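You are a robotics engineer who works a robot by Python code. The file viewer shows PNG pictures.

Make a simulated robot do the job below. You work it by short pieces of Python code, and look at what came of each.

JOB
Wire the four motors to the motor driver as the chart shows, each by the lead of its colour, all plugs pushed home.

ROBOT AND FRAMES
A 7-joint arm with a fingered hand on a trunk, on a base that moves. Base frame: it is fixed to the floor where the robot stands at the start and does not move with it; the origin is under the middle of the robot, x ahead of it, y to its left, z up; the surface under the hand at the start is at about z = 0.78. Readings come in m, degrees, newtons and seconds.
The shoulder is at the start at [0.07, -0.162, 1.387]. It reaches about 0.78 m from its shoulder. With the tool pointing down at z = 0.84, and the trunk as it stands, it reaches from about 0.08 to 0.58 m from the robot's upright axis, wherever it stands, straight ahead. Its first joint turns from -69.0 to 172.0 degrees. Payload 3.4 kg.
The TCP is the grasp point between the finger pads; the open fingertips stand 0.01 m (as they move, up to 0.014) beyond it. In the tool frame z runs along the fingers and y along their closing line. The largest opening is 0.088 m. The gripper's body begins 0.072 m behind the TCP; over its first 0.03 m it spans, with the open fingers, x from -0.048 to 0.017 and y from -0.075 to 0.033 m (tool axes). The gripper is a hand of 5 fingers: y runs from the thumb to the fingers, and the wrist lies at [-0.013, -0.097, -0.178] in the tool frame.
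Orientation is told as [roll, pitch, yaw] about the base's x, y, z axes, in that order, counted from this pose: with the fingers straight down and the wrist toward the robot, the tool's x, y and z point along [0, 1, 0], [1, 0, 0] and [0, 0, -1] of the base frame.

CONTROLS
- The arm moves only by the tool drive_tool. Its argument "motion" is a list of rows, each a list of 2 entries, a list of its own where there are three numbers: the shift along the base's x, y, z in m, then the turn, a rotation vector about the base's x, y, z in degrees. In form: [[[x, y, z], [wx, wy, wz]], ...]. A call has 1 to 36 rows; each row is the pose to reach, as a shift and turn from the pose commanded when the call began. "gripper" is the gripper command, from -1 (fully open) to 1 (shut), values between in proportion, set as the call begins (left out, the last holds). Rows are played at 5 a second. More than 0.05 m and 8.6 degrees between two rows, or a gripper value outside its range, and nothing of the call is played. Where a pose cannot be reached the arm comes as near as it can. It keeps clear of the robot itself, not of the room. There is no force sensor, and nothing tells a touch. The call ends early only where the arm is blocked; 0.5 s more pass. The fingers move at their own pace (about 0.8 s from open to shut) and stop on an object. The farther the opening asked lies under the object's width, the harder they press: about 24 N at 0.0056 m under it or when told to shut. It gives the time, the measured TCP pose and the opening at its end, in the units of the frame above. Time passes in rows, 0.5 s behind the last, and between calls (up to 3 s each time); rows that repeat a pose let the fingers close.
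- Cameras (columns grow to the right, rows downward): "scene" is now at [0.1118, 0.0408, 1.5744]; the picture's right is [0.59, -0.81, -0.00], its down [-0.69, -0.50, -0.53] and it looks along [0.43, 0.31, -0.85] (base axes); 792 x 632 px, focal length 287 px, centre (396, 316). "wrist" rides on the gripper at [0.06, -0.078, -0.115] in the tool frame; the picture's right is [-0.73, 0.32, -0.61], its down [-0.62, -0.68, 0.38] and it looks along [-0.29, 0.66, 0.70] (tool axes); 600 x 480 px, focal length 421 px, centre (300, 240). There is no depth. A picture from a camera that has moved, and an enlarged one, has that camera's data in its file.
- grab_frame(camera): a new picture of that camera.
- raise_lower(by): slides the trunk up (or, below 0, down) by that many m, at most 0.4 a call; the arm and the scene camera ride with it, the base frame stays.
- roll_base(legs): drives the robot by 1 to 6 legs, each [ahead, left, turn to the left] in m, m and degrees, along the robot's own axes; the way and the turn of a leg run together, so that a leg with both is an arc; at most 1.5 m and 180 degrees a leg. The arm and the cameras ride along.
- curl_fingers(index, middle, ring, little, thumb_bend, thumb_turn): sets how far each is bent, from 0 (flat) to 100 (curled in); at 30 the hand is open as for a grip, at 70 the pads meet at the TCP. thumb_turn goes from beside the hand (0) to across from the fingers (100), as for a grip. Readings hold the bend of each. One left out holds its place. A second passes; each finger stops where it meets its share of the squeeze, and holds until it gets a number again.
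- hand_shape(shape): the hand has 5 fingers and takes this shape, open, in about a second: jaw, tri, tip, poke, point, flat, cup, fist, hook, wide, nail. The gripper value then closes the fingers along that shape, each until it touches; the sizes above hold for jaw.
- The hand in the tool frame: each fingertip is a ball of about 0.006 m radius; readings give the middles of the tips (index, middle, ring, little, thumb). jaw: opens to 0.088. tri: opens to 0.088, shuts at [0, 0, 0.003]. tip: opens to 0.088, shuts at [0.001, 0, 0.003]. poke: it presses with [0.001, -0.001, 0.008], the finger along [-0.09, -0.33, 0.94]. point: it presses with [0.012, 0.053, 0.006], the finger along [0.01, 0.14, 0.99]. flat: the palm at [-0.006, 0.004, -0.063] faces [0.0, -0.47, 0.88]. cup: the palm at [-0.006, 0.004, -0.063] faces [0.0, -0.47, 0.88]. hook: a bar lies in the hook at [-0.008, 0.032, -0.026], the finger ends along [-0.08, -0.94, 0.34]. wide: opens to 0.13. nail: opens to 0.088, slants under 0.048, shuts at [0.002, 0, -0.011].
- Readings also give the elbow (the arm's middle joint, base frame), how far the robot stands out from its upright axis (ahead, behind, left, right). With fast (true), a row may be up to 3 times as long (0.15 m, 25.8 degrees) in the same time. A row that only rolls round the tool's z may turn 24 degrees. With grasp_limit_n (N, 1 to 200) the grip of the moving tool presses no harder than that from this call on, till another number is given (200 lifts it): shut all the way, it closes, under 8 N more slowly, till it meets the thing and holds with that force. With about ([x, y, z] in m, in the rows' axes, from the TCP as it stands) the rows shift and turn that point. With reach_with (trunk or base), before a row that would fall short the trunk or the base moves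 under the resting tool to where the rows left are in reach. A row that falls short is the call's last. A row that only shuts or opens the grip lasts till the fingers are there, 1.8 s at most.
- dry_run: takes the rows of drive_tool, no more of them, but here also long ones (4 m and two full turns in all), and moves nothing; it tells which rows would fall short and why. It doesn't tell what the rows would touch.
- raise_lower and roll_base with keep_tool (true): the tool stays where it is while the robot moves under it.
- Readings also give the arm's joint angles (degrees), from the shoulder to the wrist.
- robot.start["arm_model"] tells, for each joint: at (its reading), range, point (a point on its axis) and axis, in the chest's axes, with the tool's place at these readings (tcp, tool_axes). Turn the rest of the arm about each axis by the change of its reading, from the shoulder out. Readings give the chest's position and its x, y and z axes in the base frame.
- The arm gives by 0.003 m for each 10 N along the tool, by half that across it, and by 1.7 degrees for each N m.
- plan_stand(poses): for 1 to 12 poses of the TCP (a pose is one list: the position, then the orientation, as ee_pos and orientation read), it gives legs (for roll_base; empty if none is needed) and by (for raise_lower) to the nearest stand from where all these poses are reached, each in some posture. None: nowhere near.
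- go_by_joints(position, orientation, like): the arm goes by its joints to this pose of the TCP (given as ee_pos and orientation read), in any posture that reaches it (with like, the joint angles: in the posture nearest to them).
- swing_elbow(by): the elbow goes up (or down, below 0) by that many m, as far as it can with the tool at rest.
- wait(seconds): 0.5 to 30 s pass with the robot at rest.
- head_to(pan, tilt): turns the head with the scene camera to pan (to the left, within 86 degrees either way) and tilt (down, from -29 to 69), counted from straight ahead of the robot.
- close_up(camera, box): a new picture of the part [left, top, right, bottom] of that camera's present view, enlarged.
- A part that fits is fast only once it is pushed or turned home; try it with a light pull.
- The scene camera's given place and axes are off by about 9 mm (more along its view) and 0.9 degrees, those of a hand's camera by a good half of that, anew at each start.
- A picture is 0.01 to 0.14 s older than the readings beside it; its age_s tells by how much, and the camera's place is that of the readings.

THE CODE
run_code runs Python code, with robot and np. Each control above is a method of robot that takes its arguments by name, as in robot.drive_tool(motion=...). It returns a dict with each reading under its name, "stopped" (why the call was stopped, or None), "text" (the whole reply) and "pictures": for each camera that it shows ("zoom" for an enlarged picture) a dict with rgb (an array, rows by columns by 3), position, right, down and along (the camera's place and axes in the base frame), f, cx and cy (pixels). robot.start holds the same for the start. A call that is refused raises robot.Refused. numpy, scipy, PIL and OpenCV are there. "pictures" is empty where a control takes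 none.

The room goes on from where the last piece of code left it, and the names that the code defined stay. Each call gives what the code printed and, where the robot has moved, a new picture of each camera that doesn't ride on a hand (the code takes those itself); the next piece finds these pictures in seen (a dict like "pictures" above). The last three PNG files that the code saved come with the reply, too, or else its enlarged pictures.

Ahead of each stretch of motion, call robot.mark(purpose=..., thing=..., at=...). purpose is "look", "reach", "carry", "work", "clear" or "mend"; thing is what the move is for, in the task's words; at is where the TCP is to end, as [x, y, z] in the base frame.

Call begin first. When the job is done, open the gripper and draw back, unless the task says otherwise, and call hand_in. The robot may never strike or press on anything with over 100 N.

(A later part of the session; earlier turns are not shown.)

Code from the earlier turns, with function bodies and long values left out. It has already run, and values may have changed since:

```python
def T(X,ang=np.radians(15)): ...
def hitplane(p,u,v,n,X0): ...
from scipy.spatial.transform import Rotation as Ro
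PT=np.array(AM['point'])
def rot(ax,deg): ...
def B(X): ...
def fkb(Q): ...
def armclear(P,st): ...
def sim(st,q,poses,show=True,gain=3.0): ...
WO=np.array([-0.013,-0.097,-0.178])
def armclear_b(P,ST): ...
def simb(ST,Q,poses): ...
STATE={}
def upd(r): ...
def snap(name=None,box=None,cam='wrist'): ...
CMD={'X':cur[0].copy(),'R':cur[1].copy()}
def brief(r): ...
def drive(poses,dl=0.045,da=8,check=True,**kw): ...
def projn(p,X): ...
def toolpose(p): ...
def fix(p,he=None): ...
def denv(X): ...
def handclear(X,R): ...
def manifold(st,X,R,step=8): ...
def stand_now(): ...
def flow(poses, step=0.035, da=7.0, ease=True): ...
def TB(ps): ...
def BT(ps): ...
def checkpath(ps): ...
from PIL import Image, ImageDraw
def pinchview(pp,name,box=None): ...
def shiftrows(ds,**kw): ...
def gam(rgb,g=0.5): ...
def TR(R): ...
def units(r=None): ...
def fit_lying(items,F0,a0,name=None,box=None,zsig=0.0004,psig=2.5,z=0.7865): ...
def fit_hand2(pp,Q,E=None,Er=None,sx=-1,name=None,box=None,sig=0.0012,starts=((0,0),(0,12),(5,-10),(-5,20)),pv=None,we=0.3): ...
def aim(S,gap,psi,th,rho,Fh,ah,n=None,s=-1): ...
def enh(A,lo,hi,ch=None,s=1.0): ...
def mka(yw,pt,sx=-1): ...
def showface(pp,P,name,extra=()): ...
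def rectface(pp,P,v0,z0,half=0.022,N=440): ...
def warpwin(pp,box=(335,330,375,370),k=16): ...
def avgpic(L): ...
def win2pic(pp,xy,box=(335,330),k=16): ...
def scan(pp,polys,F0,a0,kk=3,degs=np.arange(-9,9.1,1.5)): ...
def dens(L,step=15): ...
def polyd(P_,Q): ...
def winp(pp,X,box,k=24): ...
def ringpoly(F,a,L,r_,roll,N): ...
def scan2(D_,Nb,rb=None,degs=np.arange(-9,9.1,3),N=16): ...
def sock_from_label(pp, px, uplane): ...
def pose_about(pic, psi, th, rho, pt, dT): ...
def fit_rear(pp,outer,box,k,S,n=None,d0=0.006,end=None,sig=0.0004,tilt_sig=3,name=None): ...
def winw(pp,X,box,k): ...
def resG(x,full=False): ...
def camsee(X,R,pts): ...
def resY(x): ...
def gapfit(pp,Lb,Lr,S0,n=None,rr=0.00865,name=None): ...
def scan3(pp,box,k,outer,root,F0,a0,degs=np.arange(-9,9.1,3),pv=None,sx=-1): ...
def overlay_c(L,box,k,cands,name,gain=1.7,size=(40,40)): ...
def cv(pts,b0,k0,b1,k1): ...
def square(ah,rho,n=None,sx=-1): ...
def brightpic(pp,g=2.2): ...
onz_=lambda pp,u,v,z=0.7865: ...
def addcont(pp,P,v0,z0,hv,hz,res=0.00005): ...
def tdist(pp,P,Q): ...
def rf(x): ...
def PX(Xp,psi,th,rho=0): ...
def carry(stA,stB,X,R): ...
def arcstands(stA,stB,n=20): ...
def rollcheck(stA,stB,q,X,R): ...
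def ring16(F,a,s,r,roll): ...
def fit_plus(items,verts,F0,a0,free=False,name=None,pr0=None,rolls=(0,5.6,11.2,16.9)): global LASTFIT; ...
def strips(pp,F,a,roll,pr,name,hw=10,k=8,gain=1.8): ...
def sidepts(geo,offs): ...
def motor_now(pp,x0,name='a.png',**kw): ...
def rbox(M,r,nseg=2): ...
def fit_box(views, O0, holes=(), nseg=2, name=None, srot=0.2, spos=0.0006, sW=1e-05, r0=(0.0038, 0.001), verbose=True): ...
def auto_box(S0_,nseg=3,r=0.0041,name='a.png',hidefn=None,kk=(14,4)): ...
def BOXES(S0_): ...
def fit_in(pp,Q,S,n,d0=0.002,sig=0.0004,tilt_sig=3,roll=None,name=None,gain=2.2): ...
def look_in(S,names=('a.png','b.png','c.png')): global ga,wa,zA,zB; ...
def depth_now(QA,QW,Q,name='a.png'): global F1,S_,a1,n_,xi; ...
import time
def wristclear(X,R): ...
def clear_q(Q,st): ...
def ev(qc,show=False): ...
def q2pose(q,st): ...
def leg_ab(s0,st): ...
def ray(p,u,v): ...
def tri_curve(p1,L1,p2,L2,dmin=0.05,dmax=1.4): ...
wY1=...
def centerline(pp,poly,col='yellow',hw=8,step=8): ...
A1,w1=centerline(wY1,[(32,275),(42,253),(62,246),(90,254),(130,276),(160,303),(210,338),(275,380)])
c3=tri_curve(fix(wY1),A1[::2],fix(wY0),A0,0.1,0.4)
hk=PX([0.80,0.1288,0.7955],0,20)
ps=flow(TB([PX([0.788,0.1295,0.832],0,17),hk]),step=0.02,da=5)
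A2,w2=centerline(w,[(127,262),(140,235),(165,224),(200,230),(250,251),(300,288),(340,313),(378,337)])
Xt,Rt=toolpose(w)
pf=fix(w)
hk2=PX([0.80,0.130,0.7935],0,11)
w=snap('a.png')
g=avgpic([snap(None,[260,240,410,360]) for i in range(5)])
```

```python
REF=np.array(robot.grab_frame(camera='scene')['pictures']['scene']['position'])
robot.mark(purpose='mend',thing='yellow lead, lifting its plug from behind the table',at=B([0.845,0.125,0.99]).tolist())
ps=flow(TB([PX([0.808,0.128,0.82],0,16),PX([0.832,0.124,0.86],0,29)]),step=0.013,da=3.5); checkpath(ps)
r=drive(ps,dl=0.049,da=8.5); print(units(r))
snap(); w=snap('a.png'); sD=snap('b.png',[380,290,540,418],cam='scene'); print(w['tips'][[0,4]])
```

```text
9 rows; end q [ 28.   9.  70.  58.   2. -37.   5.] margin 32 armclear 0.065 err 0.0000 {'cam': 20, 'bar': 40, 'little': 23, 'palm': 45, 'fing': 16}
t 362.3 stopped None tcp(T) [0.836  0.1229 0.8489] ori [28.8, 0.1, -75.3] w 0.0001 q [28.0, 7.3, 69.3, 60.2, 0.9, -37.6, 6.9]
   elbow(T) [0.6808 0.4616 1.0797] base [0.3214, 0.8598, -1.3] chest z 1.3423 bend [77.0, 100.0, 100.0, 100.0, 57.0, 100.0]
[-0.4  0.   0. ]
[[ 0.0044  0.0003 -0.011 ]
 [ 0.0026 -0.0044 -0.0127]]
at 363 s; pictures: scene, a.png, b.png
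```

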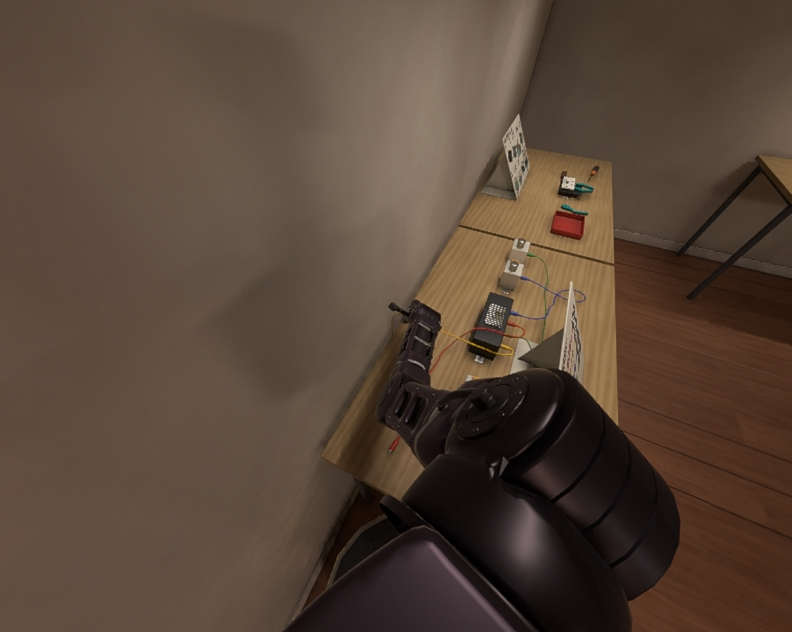

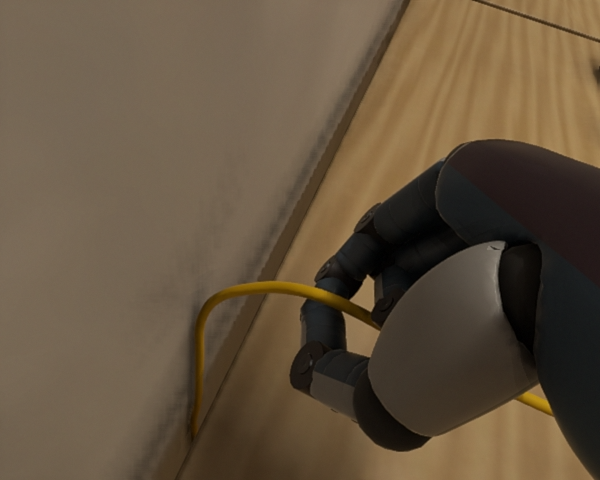

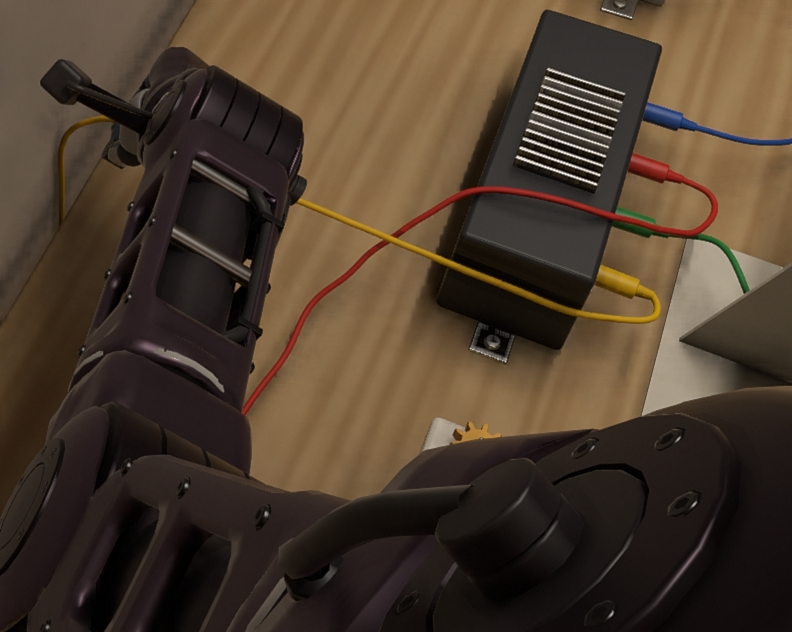

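```python
ps=flow(TB([PX([0.829,0.124,0.94],0,33)]),step=0.012,da=3.5); checkpath(ps)
r=drive(ps,dl=0.049,da=8.5); print(units(r))
snap(); w=snap('a.png'); sD=snap('b.png',[375,270,545,406],cam='scene'); print(w['tips'][[0,4]])
```

```text
10 rows; end q [ 29.   5.  69.  78.   3. -54.   8.] margin 27 armclear 0.067 err 0.0000 {'cam': 24, 'bar': 45, 'little': 64, 'palm': 46, 'fing': 34}
t 365.4 stopped None tcp(T) [0.8322 0.1235 0.9308] ori [32.9, -0.2, -74.9] w 0.0001 q [29.3, 3.5, 69.2, 80.7, 2.2, -54.4, 7.4]
   elbow(T) [0.6954 0.4836 1.0779] base [0.3214, 0.8598, -1.3] chest z 1.3394 bend [77.0, 100.0, 100.0, 100.0, 57.0, 100.0]
[-0.2  0.1 -0.7]
[[ 0.0045 -0.0008 -0.0106]
 [ 0.0024 -0.0027 -0.0123]]
at 365 s; pictures: scene, a.png, b.png
```

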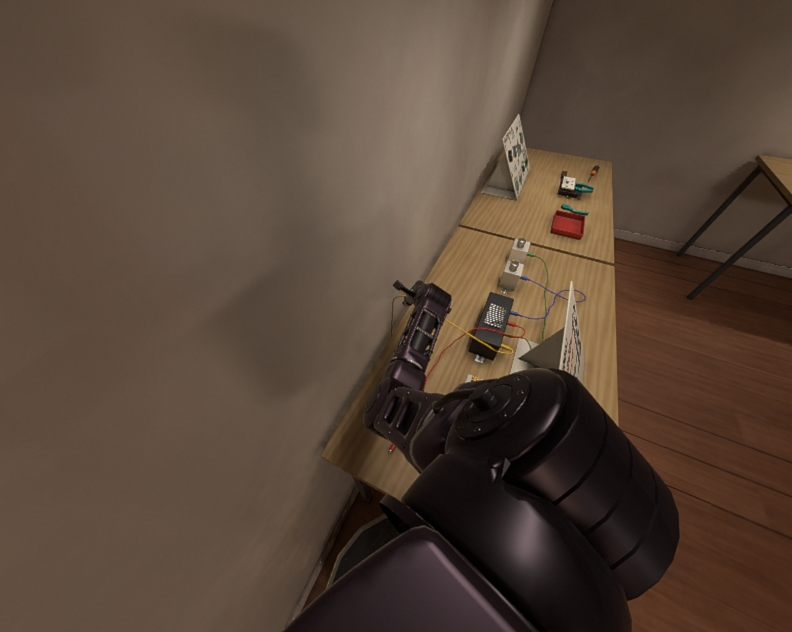

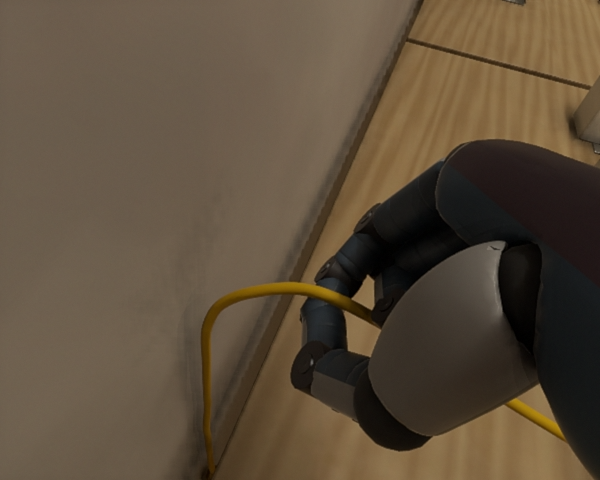

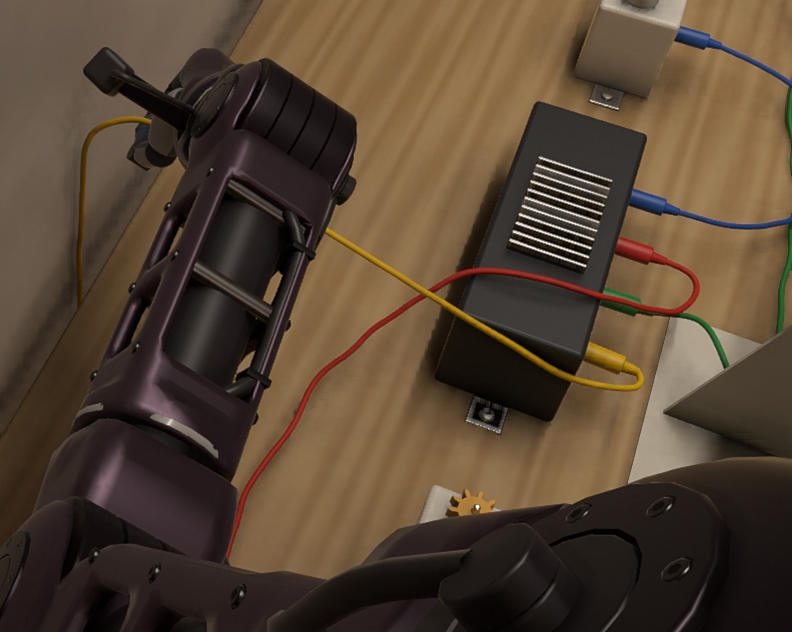

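```python
g=avgpic([snap(None,[160,400,260,480]) for i in range(5)]); gam(np.clip(g['rgb']*1.6,0,255).astype(np.uint8),0.7).save('a.png')
pf=fix(w); print([T(hitplane(pf,*uv,B([1,0,0]),B([0.872,0,0]))).round(3) for uv in ((207,330),(207,420),(211,470))],onz_(pf,218,470,0.78))
```

```text
[array([0.872, 0.124, 0.902]), array([0.872, 0.132, 0.819]), array([0.872, 0.135, 0.728])] [0.8609 0.144  0.78  ]
at 365 s; pictures: a.png
```

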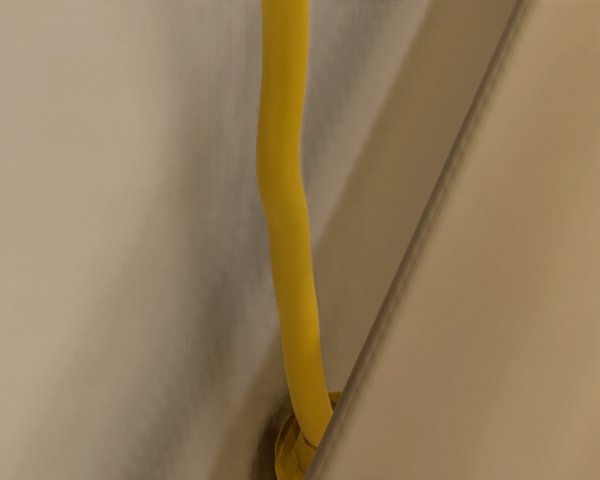

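```python
ps=flow(TB([PX([0.830,0.124,0.98],0,35,3)]),step=0.008,da=3.5); checkpath(ps)
r=drive(ps,dl=0.049,da=8.5); print(units(r))
snap(); w=snap('a.png'); g=avgpic([snap(None,[160,390,272,480]) for i in range(3)]); gam(np.clip(g['rgb']*1.6,0,255).astype(np.uint8),0.7).save('c.png'); sD=snap('b.png',[375,260,545,396],cam='scene'); print(w['tips'][[0,4]])
```

```text
8 rows; end q [ 30.   3.  69.  87.   3. -58.   7.] margin 23 armclear 0.077 err 0.0000 {'cam': 35, 'bar': 56, 'little': 66, 'palm': 51, 'fing': 37}
t 367.4 stopped None tcp(T) [0.8341 0.1232 0.9703] ori [34.8, -2.7, -75.2] w 0.0001 q [29.9, 2.1, 68.2, 88.4, 2.8, -58.5, 7.9]
   elbow(T) [0.6998 0.4878 1.08  ] base [0.3214, 0.8598, -1.3] chest z 1.3394 bend [77.0, 100.0, 100.0, 100.0, 57.0, 100.0]
[-0.2  0.1 -0.7]
[[ 0.0045 -0.0008 -0.0106]
 [ 0.0024 -0.0027 -0.0123]]
at 368 s; pictures: scene, a.png, c.png, b.png
```

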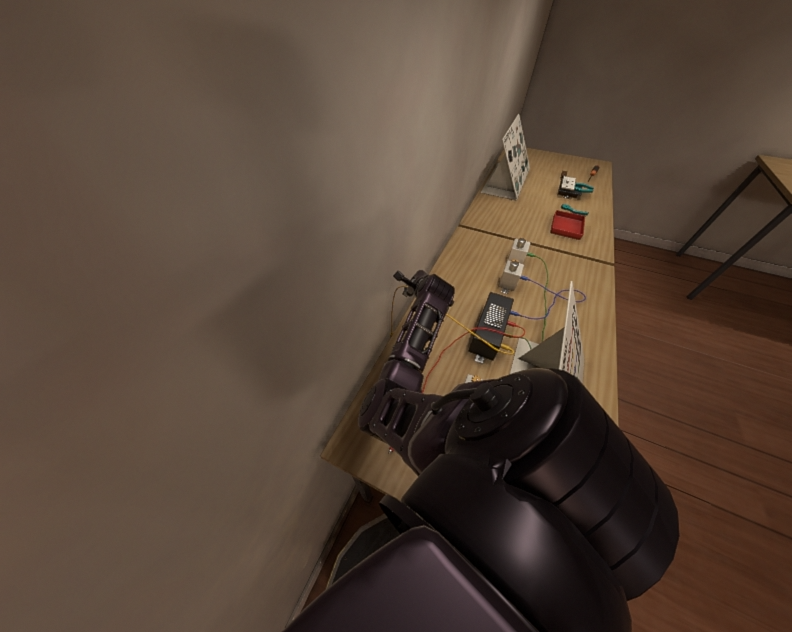

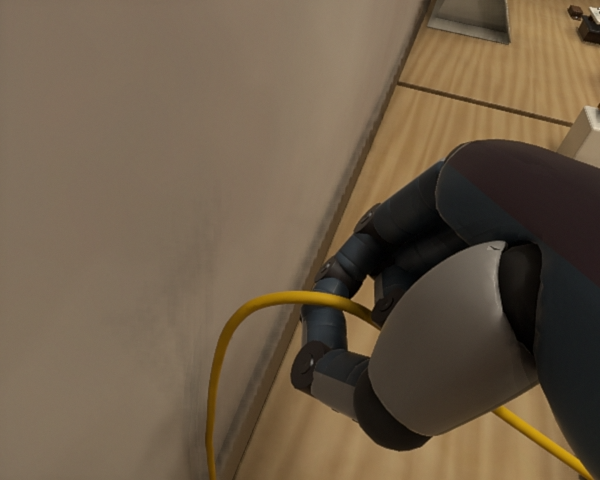

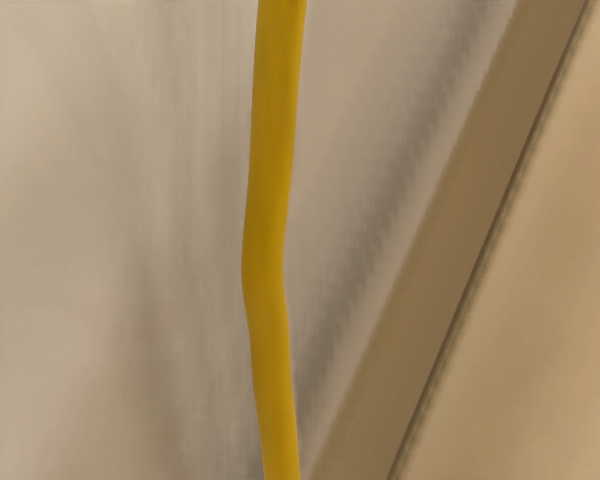

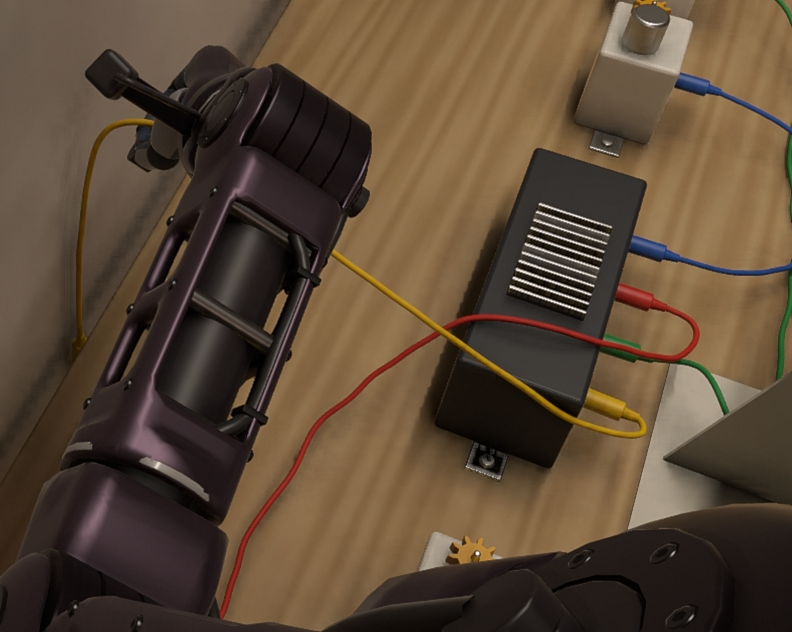

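```python
A_=PX([0.828,0.124,1.028],0,37,6); B_=PX([0.785,0.19,1.035],6,34,12); C_=PX([0.755,0.27,1.02],12,32,20)
D_=PX([0.757,0.24,0.965],20,28,16); E_=PX([0.76,0.17,0.90],35,20,10); F_=PX([0.76,0.10,0.85],50,15,5)
G_=PX([0.775,0.20,0.85],75,5,0); H_=PX([0.785,0.245,0.787],90,3,0)
print([min(handclear(*p_).items(),key=lambda o:o[1]) for p_ in (A_,B_,C_,D_,E_,F_,G_,H_)])
_=sim(stand_now(),STATE['joint angles'],[A_,B_,C_,D_,E_,F_,G_,H_],gain=0)
```

```text
[('fing', 39), ('fing', 80), ('fing', 108), ('fing', 103), ('fing', 89), ('fing', 67), ('fing', 55), ('fing', 6)]
   [0.8333 0.122  1.0186] [ 31.   3.  67.  95.   4. -64.   8.] mar 17 clear 0.08 err 0.0 elbow [0.71 0.49 1.08]
   [0.7901 0.1875 1.0256] [ 20.  -6.  68. 115.  13. -69.   1.] mar 12 clear 0.1 err 0.0 elbow [0.67 0.55 1.05]
   [0.7603 0.2667 1.011 ] [  6. -19.  67. 127.  27. -61.  -9.] mar 4 clear 0.132 err 0.0 elbow [0.62 0.63 1.04]
   [0.7618 0.2377 0.9554] [  5. -10.  66. 112.  31. -60. -14.] mar 7 clear 0.119 err 0.0 elbow [0.6  0.59 1.03]
   [0.7635 0.169  0.8897] [  6.  10.  61.  82.  38. -59. -27.] mar 18 clear 0.096 err 0.0 elbow [0.58 0.48 1.04]
   [0.7624 0.0998 0.8393] [ 22.  37.  54.  23.  51. -49. -63.] mar 21 clear 0.07 err 0.0 elbow [0.6  0.35 1.13]
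   [0.7758 0.1992 0.8391] [  7.  22.  44.  65.  44. -66. -56.] mar 15 clear 0.07 err 0.0 elbow [0.57 0.43 1.07]
   [0.786  0.2441 0.7761] [  9.  21.  39.  50.  50. -61. -78.] mar 17 clear 0.069 err 0.0 elbow [0.58 0.44 1.06]
at 368 s; pictures: none, as the robot has not moved
```

```python
C_=PX([0.755,0.25,1.03],12,32,17)
robot.mark(purpose='mend',thing='yellow lead, laying its plug back on the table',at=B(F_[0]).tolist())
ps=flow(TB([PX([0.829,0.124,1.012],0,36,5),PX([0.823,0.130,1.036],1,37,7),B_,C_]),step=0.012,da=3.5); checkpath(ps)
r=drive(ps,dl=0.049,da=8.5); print(units(r))
snap(); w=snap('a.png'); sD=snap('b.png',[360,280,540,424],cam='scene'); print(w['tips'][[0,4]])
```

```text
21 rows; end q [ 10. -14.  68. 126.  24. -68.  -5.] margin 9 armclear 0.079 err 0.0000 {'cam': 38, 'bar': 59, 'little': 66, 'palm': 52, 'fing': 37}
t 373.1 stopped None tcp(T) [0.7595 0.2468 1.0202] ori [31.8, -16.9, -63.1] w 0.0001 q [-6.7, -5.5, 51.6, 126.7, 20.3, -58.9, 16.6]
   elbow(T) [0.5359 0.5849 1.0374] base [0.3214, 0.8598, -1.3] chest z 1.3419 bend [77.0, 100.0, 100.0, 100.0, 57.0, 100.0]
[-0.9  0.9  0. ]
[[ 0.0045 -0.0008 -0.0106]
 [ 0.0007 -0.0031 -0.0114]]
at 374 s; pictures: scene, a.png, b.png
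```

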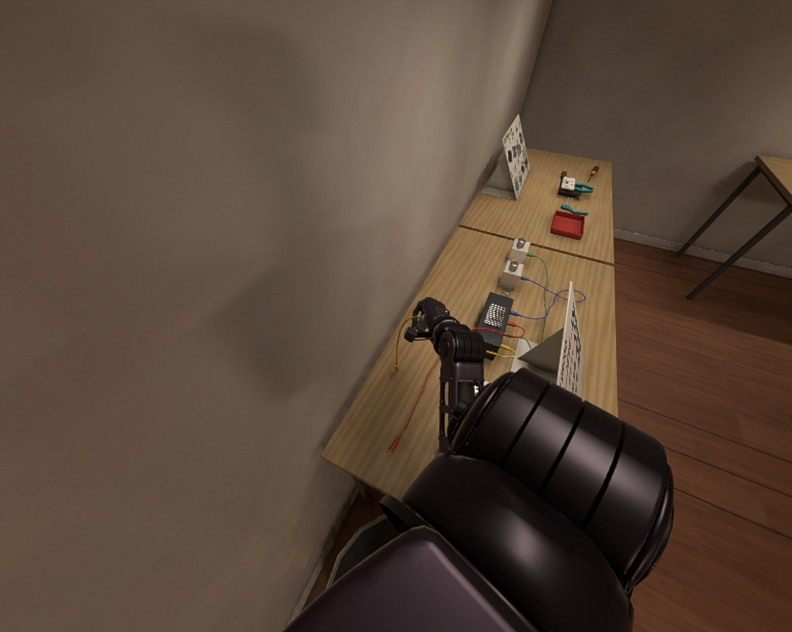

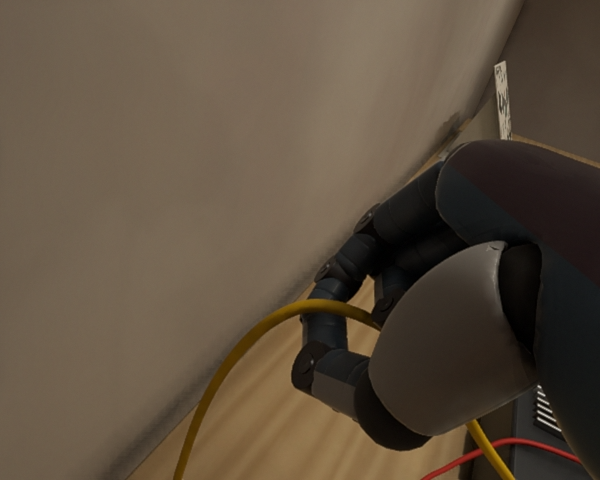

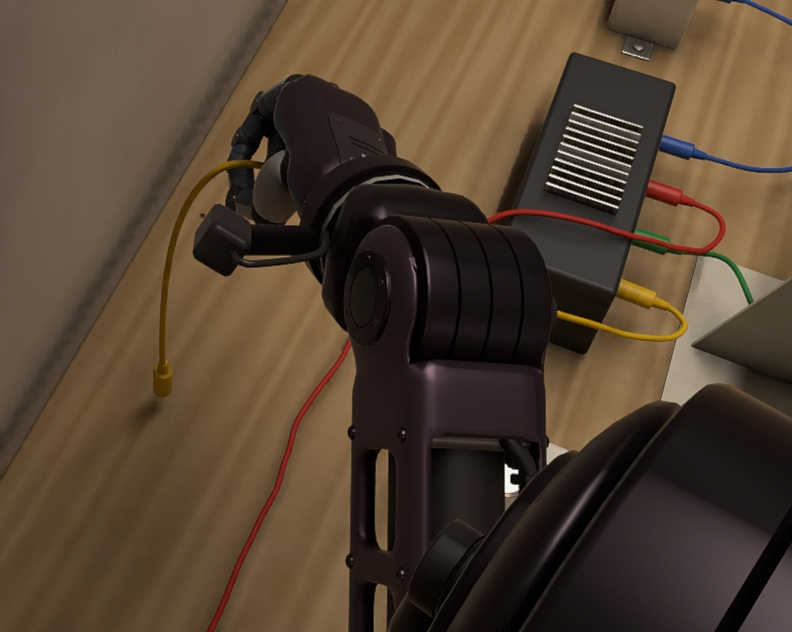

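```python
print([onz_(sD,162,392,z).round(3) for z in (0.80,0.81,0.82)],onz_(sD,148,408,0.78).round(3),onz_(sD,100,310,0.78).round(3))
qA=[29.9,2.1,68.2,88.4,2.8,-58.5,7.9]
for gn in (0,1,3,6,12): print(gn,sim(stand_now(),qA,BT(ps),show=False,gain=gn)[0].round())
D_=PX([0.75,0.215,0.97],18,28,14); E_=PX([0.748,0.15,0.905],30,20,10); F_=PX([0.75,0.10,0.855],40,15,5)
ps=flow(TB([PX([0.752,0.243,1.005],14,31,16),D_,E_,F_]),step=0.014,da=3.5)
for gn in (0,3,8): print(gn,sim(stand_now(),STATE['joint angles'],BT(ps),show=False,gain=gn))
_=sim(stand_now(),STATE['joint angles'],[D_,E_,F_,G_,H_],gain=3)
```

```text
[array([0.795, 0.277, 0.8  ]), array([0.792, 0.282, 0.81 ]), array([0.79 , 0.287, 0.82 ])] [0.803 0.282 0.78 ] [0.868 0.227 0.78 ]
0 [  9. -14.  68. 126.  24. -67.  -5.]
1 [  5. -12.  64. 126.  24. -65.  -0.]
3 [ -2.  -8.  57. 126.  23. -61.  10.]
6 [-10.  -2.  49. 126.  20. -57.  22.]
12 [-19.   7.  41. 126.  16. -53.  39.]
0 (array([  8.244 ,  34.7782,  36.9449,  42.5699,  60.4277, -41.3362, -35.7749]), (np.float64(18.606335898426526), np.float64(0.018714835820323426), np.float64(5.177214489009758e-10)))
3 (array([  6.0739,  37.4719,  29.1324,  42.5733,  67.2904, -37.9455, -33.1645]), (np.float64(18.96225010340129), np.float64(-0.004857730551524213), np.float64(1.2026386151538835e-09)))
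8 (array([  4.3444,  40.3295,  21.2831,  42.5765,  74.3414, -34.4392, -31.0964]), (np.float64(18.96225927024429), np.float64(-0.027701625396590678), np.float64(2.9850131007198134e-09)))
   [0.7546 0.2129 0.9603] [-10.   5.  50. 109.  29. -51.  12.] mar 21 clear 0.068 err 0.0 elbow [0.51 0.54 1.04]
   [0.7514 0.1487 0.8947] [ -8.  23.  42.  80.  44. -43.  -3.] mar 32 clear 0.01 err 0.0 elbow [0.5  0.45 1.07]
   [0.7523 0.0994 0.8443] [  7.  37.  32.  43.  65. -39. -34.] mar 40 clear 0.006 err 0.0 elbow [0.55 0.37 1.11]
   [0.7758 0.1992 0.8391] [ -2.  35.  20.  64.  64. -51. -44.] mar 30 clear 0.017 err 0.0 elbow [0.52 0.39 1.09]
   [0.786  0.2441 0.7761] [  4.  31.  14.  49.  72. -49. -71.] mar 31 clear 0.025 err 0.0 elbow [0.55 0.4  1.08]
at 374 s; pictures: none, as the robot has not moved
```

```python
for pF,th_,rho_,uF in ((0,15,5,0.755),(10,15,5,0.755),(20,10,5,0.755),(10,5,10,0.76),(20,5,15,0.76),(-10,15,0,0.75)):
    D_=PX([0.752,0.215,0.97],12+(pF-12)*0.3,26,14); E_=PX([uF,0.15,0.905],12+(pF-12)*0.7,th_+4,(rho_+14)/2); F_=PX([uF,0.095,0.86],pF,th_,rho_)
    ps=flow(TB([PX([0.753,0.243,1.005],12,30,16),D_,E_,F_]),step=0.014,da=3.5)
    o=[sim(stand_now(),STATE['joint angles'],BT(ps),show=False,gain=gn) for gn in (0,2,5)]
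    print(pF,th_,rho_,[(x[0].round().tolist(),np.round(x[1],3).tolist()) for x in o[:1]],[round(x[1][1],3) for x in o],armclear(fkb(o[0][0][None])[2],stand_now())[1][0,3].round(2))
```

```text
0 15 5 [([17.0, 15.0, 57.0, 62.0, -6.0, -39.0, 21.0], [18.403, 0.099, 0.0])] [np.float64(0.099), np.float64(0.095), np.float64(0.087)] [0.62 0.45 1.07]
10 15 5 [([12.0, 20.0, 51.0, 60.0, 11.0, -39.0, 10.0], [18.347, 0.091, 0.0])] [np.float64(0.091), np.float64(0.077), np.float64(0.058)] [0.59 0.43 1.07]
20 10 5 [([10.0, 24.0, 45.0, 58.0, 18.0, -40.0, 2.0], [18.231, 0.076, 0.0])] [np.float64(0.076), np.float64(0.06), np.float64(0.042)] [0.58 0.42 1.08]
10 5 10 [([16.0, 15.0, 52.0, 61.0, -10.0, -36.0, 16.0], [18.347, 0.099, 0.0])] [np.float64(0.099), np.float64(0.093), np.float64(0.082)] [0.62 0.45 1.07]
20 5 15 [([9.0, 18.0, 46.0, 61.0, 7.0, -29.0, 5.0], [18.231, 0.086, 0.0])] [np.float64(0.086), np.float64(0.075), np.float64(0.062)] [0.58 0.44 1.06]
-10 15 0 [([22.0, 14.0, 62.0, 61.0, -17.0, -44.0, 30.0], [17.664, 0.099, 0.0])] [np.float64(0.099), np.float64(0.095), np.float64(0.089)] [0.65 0.45 1.07]
at 374 s; pictures: none, as the robot has not moved
```

```python
D_=PX([0.748,0.215,0.97],12,26,14); E_=PX([0.745,0.145,0.90],12,15,10); F_=PX([0.742,0.08,0.852],12,10,8)
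ps=flow(TB([PX([0.752,0.243,1.005],12,30,16),D_,E_,F_]),step=0.014,da=3.5); checkpath(ps); print([sim(stand_now(),STATE['joint angles'],BT(ps),show=False,gain=gn)[1] for gn in (5,)])
r=drive(ps,dl=0.049,da=8.5)
snap(); w=snap('a.png'); sD=snap('b.png',[360,280,540,424],cam='scene')
```

```text
23 rows; end q [ 12.  22.  50.  55.   8. -34.   8.] margin 18 armclear 0.086 err 0.0000 {'cam': 95, 'bar': 116, 'little': 76, 'palm': 75, 'fing': 67}
[(np.float64(18.85524346981657), np.float64(0.055191489924774774), np.float64(4.822618522125149e-12))]
t 379.5 stopped None tcp(T) [0.7436 0.0777 0.8413] ori [9.9, -8.1, -63.1] w 0.0001 q [5.5, 26.8, 34.6, 57.5, 8.7, -33.3, 27.2]
   elbow(T) [0.5614 0.4101 1.0752] base [0.3214, 0.8598, -1.3] chest z 1.3416 bend [77.0, 100.0, 100.0, 100.0, 57.0, 100.0]
at 380 s; pictures: scene, a.png, b.png
```

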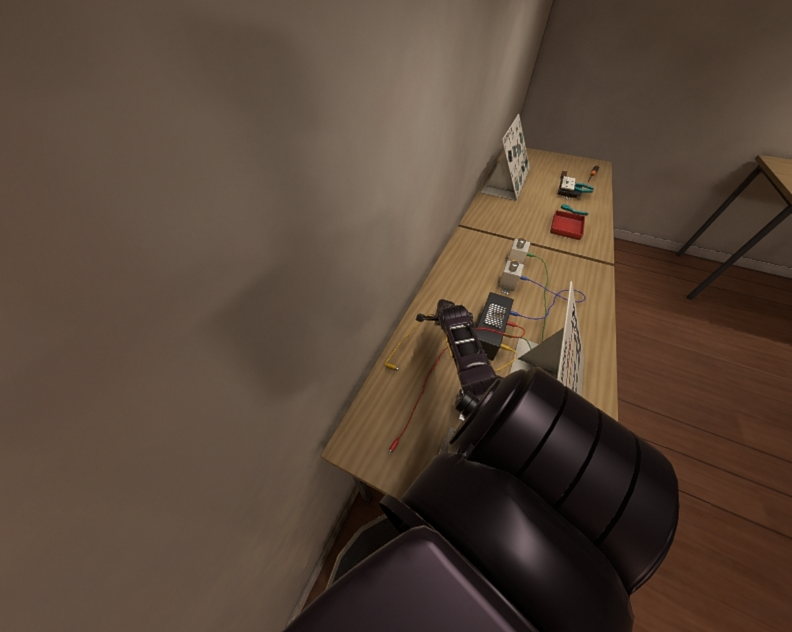

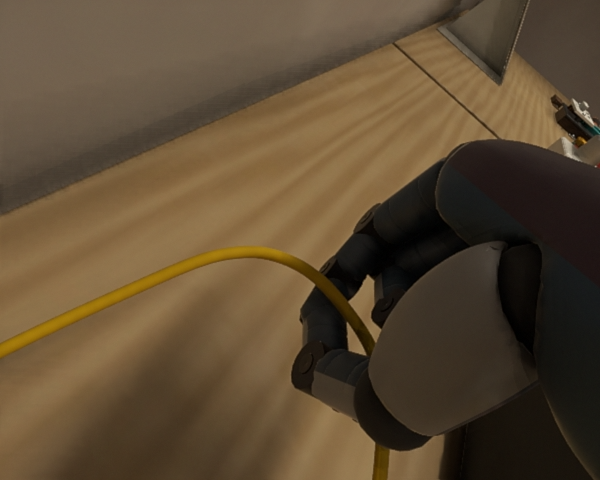

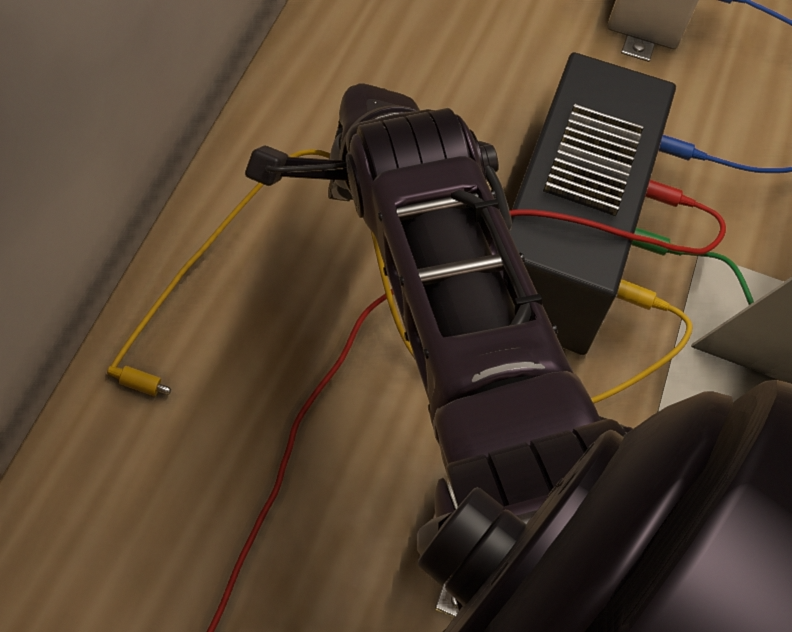

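```python
print('rear',onz_(sD,120,375).round(3),'tip',onz_(sD,168,391).round(3))
for cand in (PX([0.69,0.01,0.895],15,10,24),PX([0.68,0.02,0.90],5,5,20),PX([0.67,0.02,0.905],0,5,20)):
    ps=flow(TB([cand]),step=0.014,da=3.5); checkpath(ps); o=sim(stand_now(),STATE['joint angles'],BT(ps),show=False,gain=5); print(o[0].round(),np.round(o[1],3))
```

```text
rear [0.829 0.271 0.786] tip [0.795 0.268 0.787]
11 rows; end q [-0. 40. 27. 45. 28. -9. 20.] margin 43 armclear 0.023 err 0.0000 {'cam': 97, 'bar': 117, 'little': 58, 'palm': 64, 'fing': 56}
[-0. 40. 27. 45. 28. -9. 20.] [43.277  0.023  0.   ]
11 rows; end q [  5.  29.  44.  57.  -6. -28.  33.] margin 49 armclear 0.048 err 0.0000 {'cam': 97, 'bar': 118, 'little': 57, 'palm': 72, 'fing': 57}
[  5.  29.  44.  57.  -6. -28.  33.] [48.99   0.047  0.   ]
12 rows; end q [  6.  27.  47.  60. -13. -31.  38.] margin 49 armclear 0.052 err 0.0000 {'cam': 96, 'bar': 117, 'little': 55, 'palm': 71, 'fing': 55}
[  6.  27.  47.  60. -13. -31.  38.] [48.51   0.052  0.   ]
at 380 s; pictures: none, as the robot has not moved
```

```python
cand=PX([0.68,0.02,0.90],5,5,20)
robot.mark(purpose='mend',thing='yellow lead, trailing its plug away from the table edge',at=B(cand[0]).tolist())
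ps=flow(TB([PX([0.722,0.052,0.875],10,8,12),cand]),step=0.014,da=3.5); checkpath(ps)
r=drive(ps,dl=0.049,da=8.5)
snap(); w=snap('a.png'); sD=snap('b.png',[360,280,540,424],cam='scene')
```

```text
11 rows; end q [  5.  29.  44.  57.  -6. -28.  33.] margin 49 armclear 0.047 err 0.0000 {'cam': 96, 'bar': 117, 'little': 59, 'palm': 73, 'fing': 57}
t 383.5 stopped None tcp(T) [0.6808 0.015  0.8883] ori [4.7, -20.0, -70.1] w 0.0001 q [5.0, 27.5, 44.6, 59.6, -8.1, -28.8, 33.5]
   elbow(T) [0.55   0.4029 1.0779] base [0.3214, 0.8598, -1.3] chest z 1.3416 bend [77.0, 100.0, 100.0, 100.0, 57.0, 100.0]
at 384 s; pictures: scene, a.png, b.png
```

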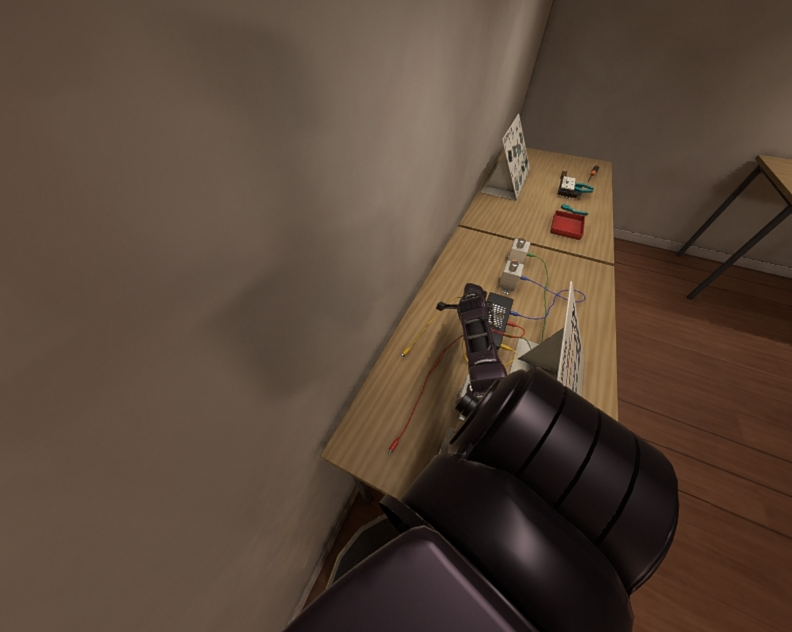

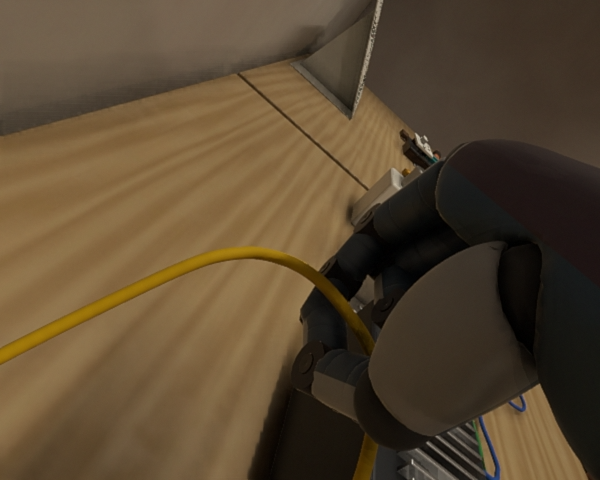

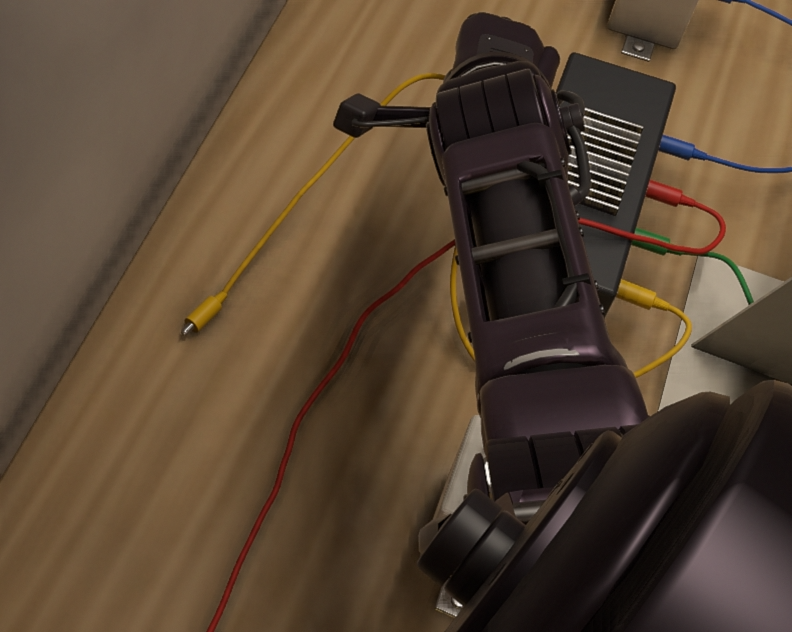

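```python
lo=PX([0.692,0.022,0.852],5,5,20); ps=flow(TB([lo]),step=0.02,da=5); checkpath(ps)
robot.mark(purpose='mend',thing='yellow lead, setting the cord down',at=B(lo[0]).tolist())
r=drive(ps,dl=0.049,da=8.5)
robot.mark(purpose='clear',thing='yellow lead',at=B([0.705,0.04,0.89]).tolist())
hi=PX([0.705,0.04,0.90],8,5,14); X0_,R0_=CMD['X'].copy(),CMD['R'].copy()
ps=[(X0_,R0_)]*3+flow(TB([hi]),step=0.02,da=5)
rows=[[(X-X0_).round(5).tolist(),np.degrees(Ro.from_matrix(R@R0_.T).as_rotvec()).round(4).tolist()] for X,R in ps]
r=upd(robot.drive_tool(motion=rows,gripper=-0.4)); brief(r); CMD['X'],CMD['R']=ps[-1]
snap(); w=snap('a.png'); sD=snap('b.png',[360,280,540,424],cam='scene')
```

```text
5 rows; end q [ 14.  29.  48.  37. -19. -13.  36.] margin 35 armclear 0.050 err 0.0000 {'cam': 119, 'bar': 108, 'little': 31, 'palm': 44, 'fing': 53}
t 386.4 stopped None tcp(T) [0.6932 0.0147 0.841 ] ori [4.8, -20.1, -70.1] w 0.0001 q [13.5, 27.5, 48.2, 40.7, -20.0, -15.0, 36.5]
   elbow(T) [0.585  0.393  1.0876] base [0.3214, 0.8598, -1.3] chest z 1.3416 bend [77.0, 100.0, 100.0, 100.0, 57.0, 100.0]
t 389.2 stopped None tcp(T) [0.7055 0.0352 0.8893] ori [5.1, -14.2, -67.4] w 0.0614 q [3.8, 28.8, 39.1, 63.9, -0.6, -37.4, 32.2]
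   elbow(T) [0.5449 0.3977 1.0786] base [0.3214, 0.8598, -1.3] chest z 1.3414 bend [45.0, 93.0, 95.0, 96.0, 38.0, 100.0]
at 390 s; pictures: scene, a.png, b.png
```

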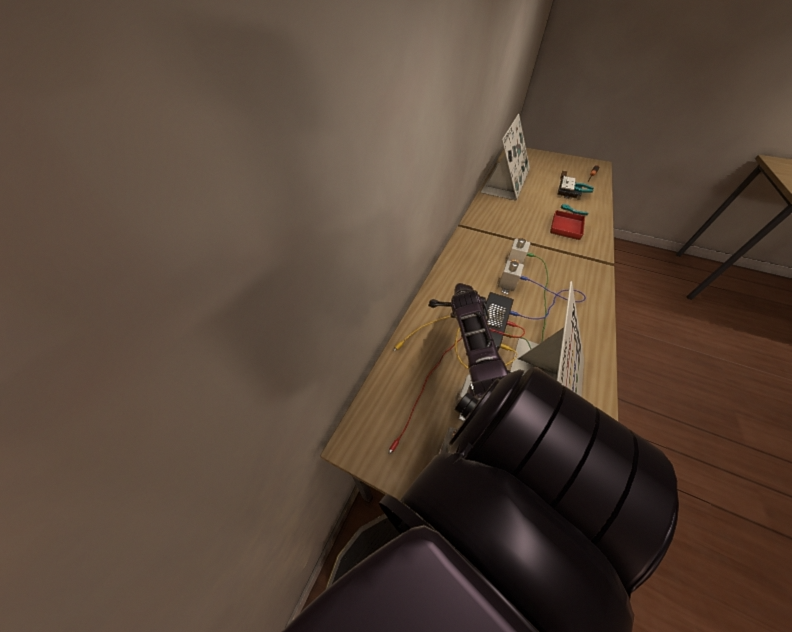

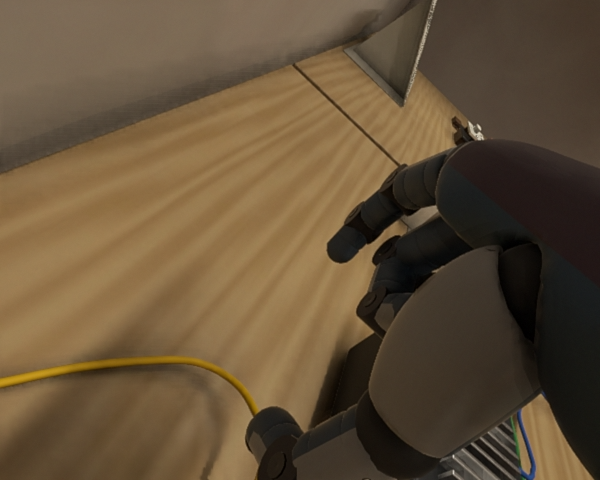

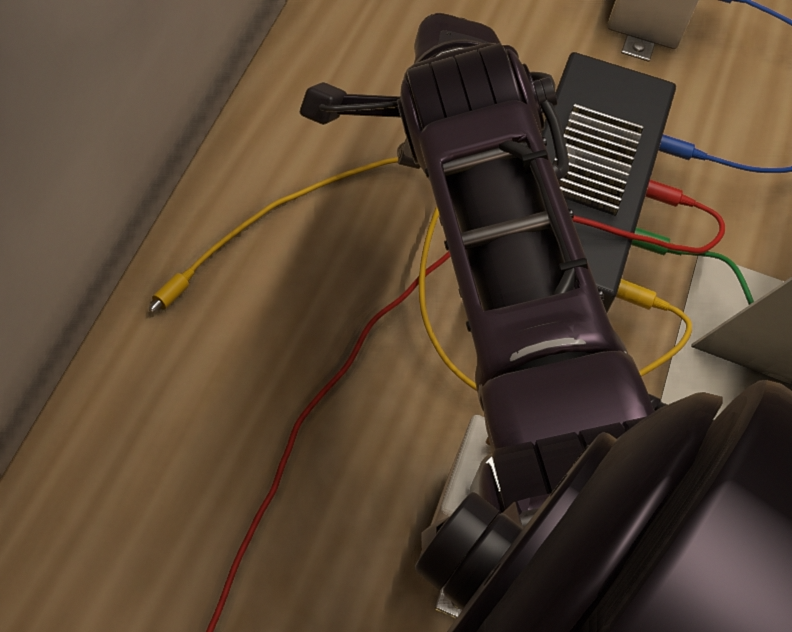

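```python
print('rear',onz_(sD,183,278).round(3),'tip',onz_(sD,152,308).round(3),'edge',onz_(sD,115,287,0.78).round(3))
t0=time.time()
def search3(stands,poses,filt,top=8,wc=250,cap=0.05):
    ST=[];Q=[]
    for s_ in stands:
        if not all(np.linalg.norm(np.array(X)+R@WO-(np.array([s_[0],s_[1],s_[3]])+rot([0,0,1],s_[2])@PT[1]))<0.555 for X,R in poses): continue
        q=manifold(s_,*poses[0])
        if len(q): q=q[filt(q)]
        if len(q): ST+=[s_]*len(q); Q.append(q)
    if not Q: print('none'); return []
    ST=np.array(ST,float);Q=np.vstack(Q); K,mm,cm,em=simb(ST,Q,poses)
    # clearance of the upper arm and the forearm's first two thirds
    c2=np.full(len(Q),9.)
    for Kq in K:
        cl,W=armclear_b(fkb(Kq)[2],ST); s=np.linspace(0,1,8)[None,:,None]
        c2=np.minimum(c2,np.minimum(denv(W[:,1,None]*(1-s)+W[:,3,None]*s).min(1)-0.06,denv(W[:,3,None]*(1-s*0.7)+W[:,5,None]*s*0.7).min(1)-0.05))
    sc=np.where(em<2e-3,np.minimum(mm,28)+wc*np.minimum(c2,cap)*2,-99); seen_=set(); o=[]
    for i in np.argsort(-sc):
        k=tuple(ST[i])
        if k in seen_: continue
        seen_.add(k); o.append((k,K[:,i])); print(ST[i],'mar',round(mm[i]),'clear',round(cm[i],3),round(c2[i],3),K[:,i].round().astype(int)[[0,-1]].tolist())
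        if len(o)>=top: break
    return o
shE=[PX([0.60,0.175,0.86],10,-5,-12),PX([0.505,0.19,0.835],0,-8,-15),PX([0.492,0.265,0.825],0,-5,-15),PX([0.525,0.265,0.825],0,-5,-15)]
fl=lambda q:(q[:,2]>30)&(q[:,2]<130)&(abs(q[:,4])<80)
o=search3([(u,v,h,z) for u in (0.50,0.55) for v in (0.745,0.78,0.82) for h in (-30,-15,0,15) for z in (1.34,1.38,1.42)],shE,fl,top=12); print(time.time()-t0)
```

```text
rear [0.824 0.18  0.786] tip [0.833 0.213 0.786] edge [0.867 0.204 0.78 ]
[  0.55   0.82 -30.     1.38] mar 30 clear 0.022 0.048 [[45, 15, 105, 52, -40, -42, -42], [40, 7, 115, 71, -28, -47, -51]]
[  0.55   0.82 -30.     1.34] mar 26 clear 0.022 0.058 [[53, 12, 108, 64, -42, -47, -50], [47, 6, 117, 82, -30, -52, -58]]
[  0.5    0.82 -15.     1.38] mar 29 clear 0.023 0.045 [[36, 23, 106, 51, -34, -45, -33], [31, 12, 116, 71, -24, -50, -40]]
[  0.5    0.78 -15.     1.38] mar 25 clear 0.022 0.05 [[36, 14, 105, 67, -28, -50, -38], [30, 5, 115, 81, -19, -53, -42]]
[  0.55   0.78 -30.     1.38] mar 25 clear 0.022 0.055 [[49, 7, 112, 67, -35, -44, -55], [42, 2, 120, 81, -23, -48, -60]]
[  0.55   0.78 -15.     1.42] mar 30 clear 0.022 0.044 [[26, 18, 106, 55, -20, -45, -39], [20, 9, 115, 67, -12, -48, -42]]
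[  0.55    0.745 -15.      1.42 ] mar 25 clear 0.022 0.05 [[29, 12, 112, 67, -18, -48, -47], [23, 4, 121, 75, -9, -49, -49]]
[  0.5    0.82 -30.     1.34] mar 24 clear 0.022 0.051 [[54, 9, 106, 61, -49, -44, -41], [50, 1, 115, 81, -35, -48, -51]]
[  0.55   0.82 -15.     1.38] mar 25 clear 0.023 0.048 [[27, 24, 102, 53, -23, -50, -35], [21, 13, 112, 70, -16, -55, -39]]
[  0.5    0.82 -30.     1.38] mar 28 clear 0.022 0.042 [[50, 14, 110, 47, -53, -36, -35], [47, 5, 119, 70, -35, -40, -50]]
[ 0.55   0.745 15.     1.34 ] mar 30 clear 0.022 0.04 [[141, 100, 103, 76, -44, -28, -129], [140, 109, 102, 84, -33, -38, -135]]
[  0.5    0.78 -15.     1.42] mar 29 clear 0.023 0.04 [[32, 17, 108, 53, -29, -41, -35], [27, 7, 117, 69, -19, -45, -40]]
12.165103435516357
at 390 s; pictures: none, as the robot has not moved
```

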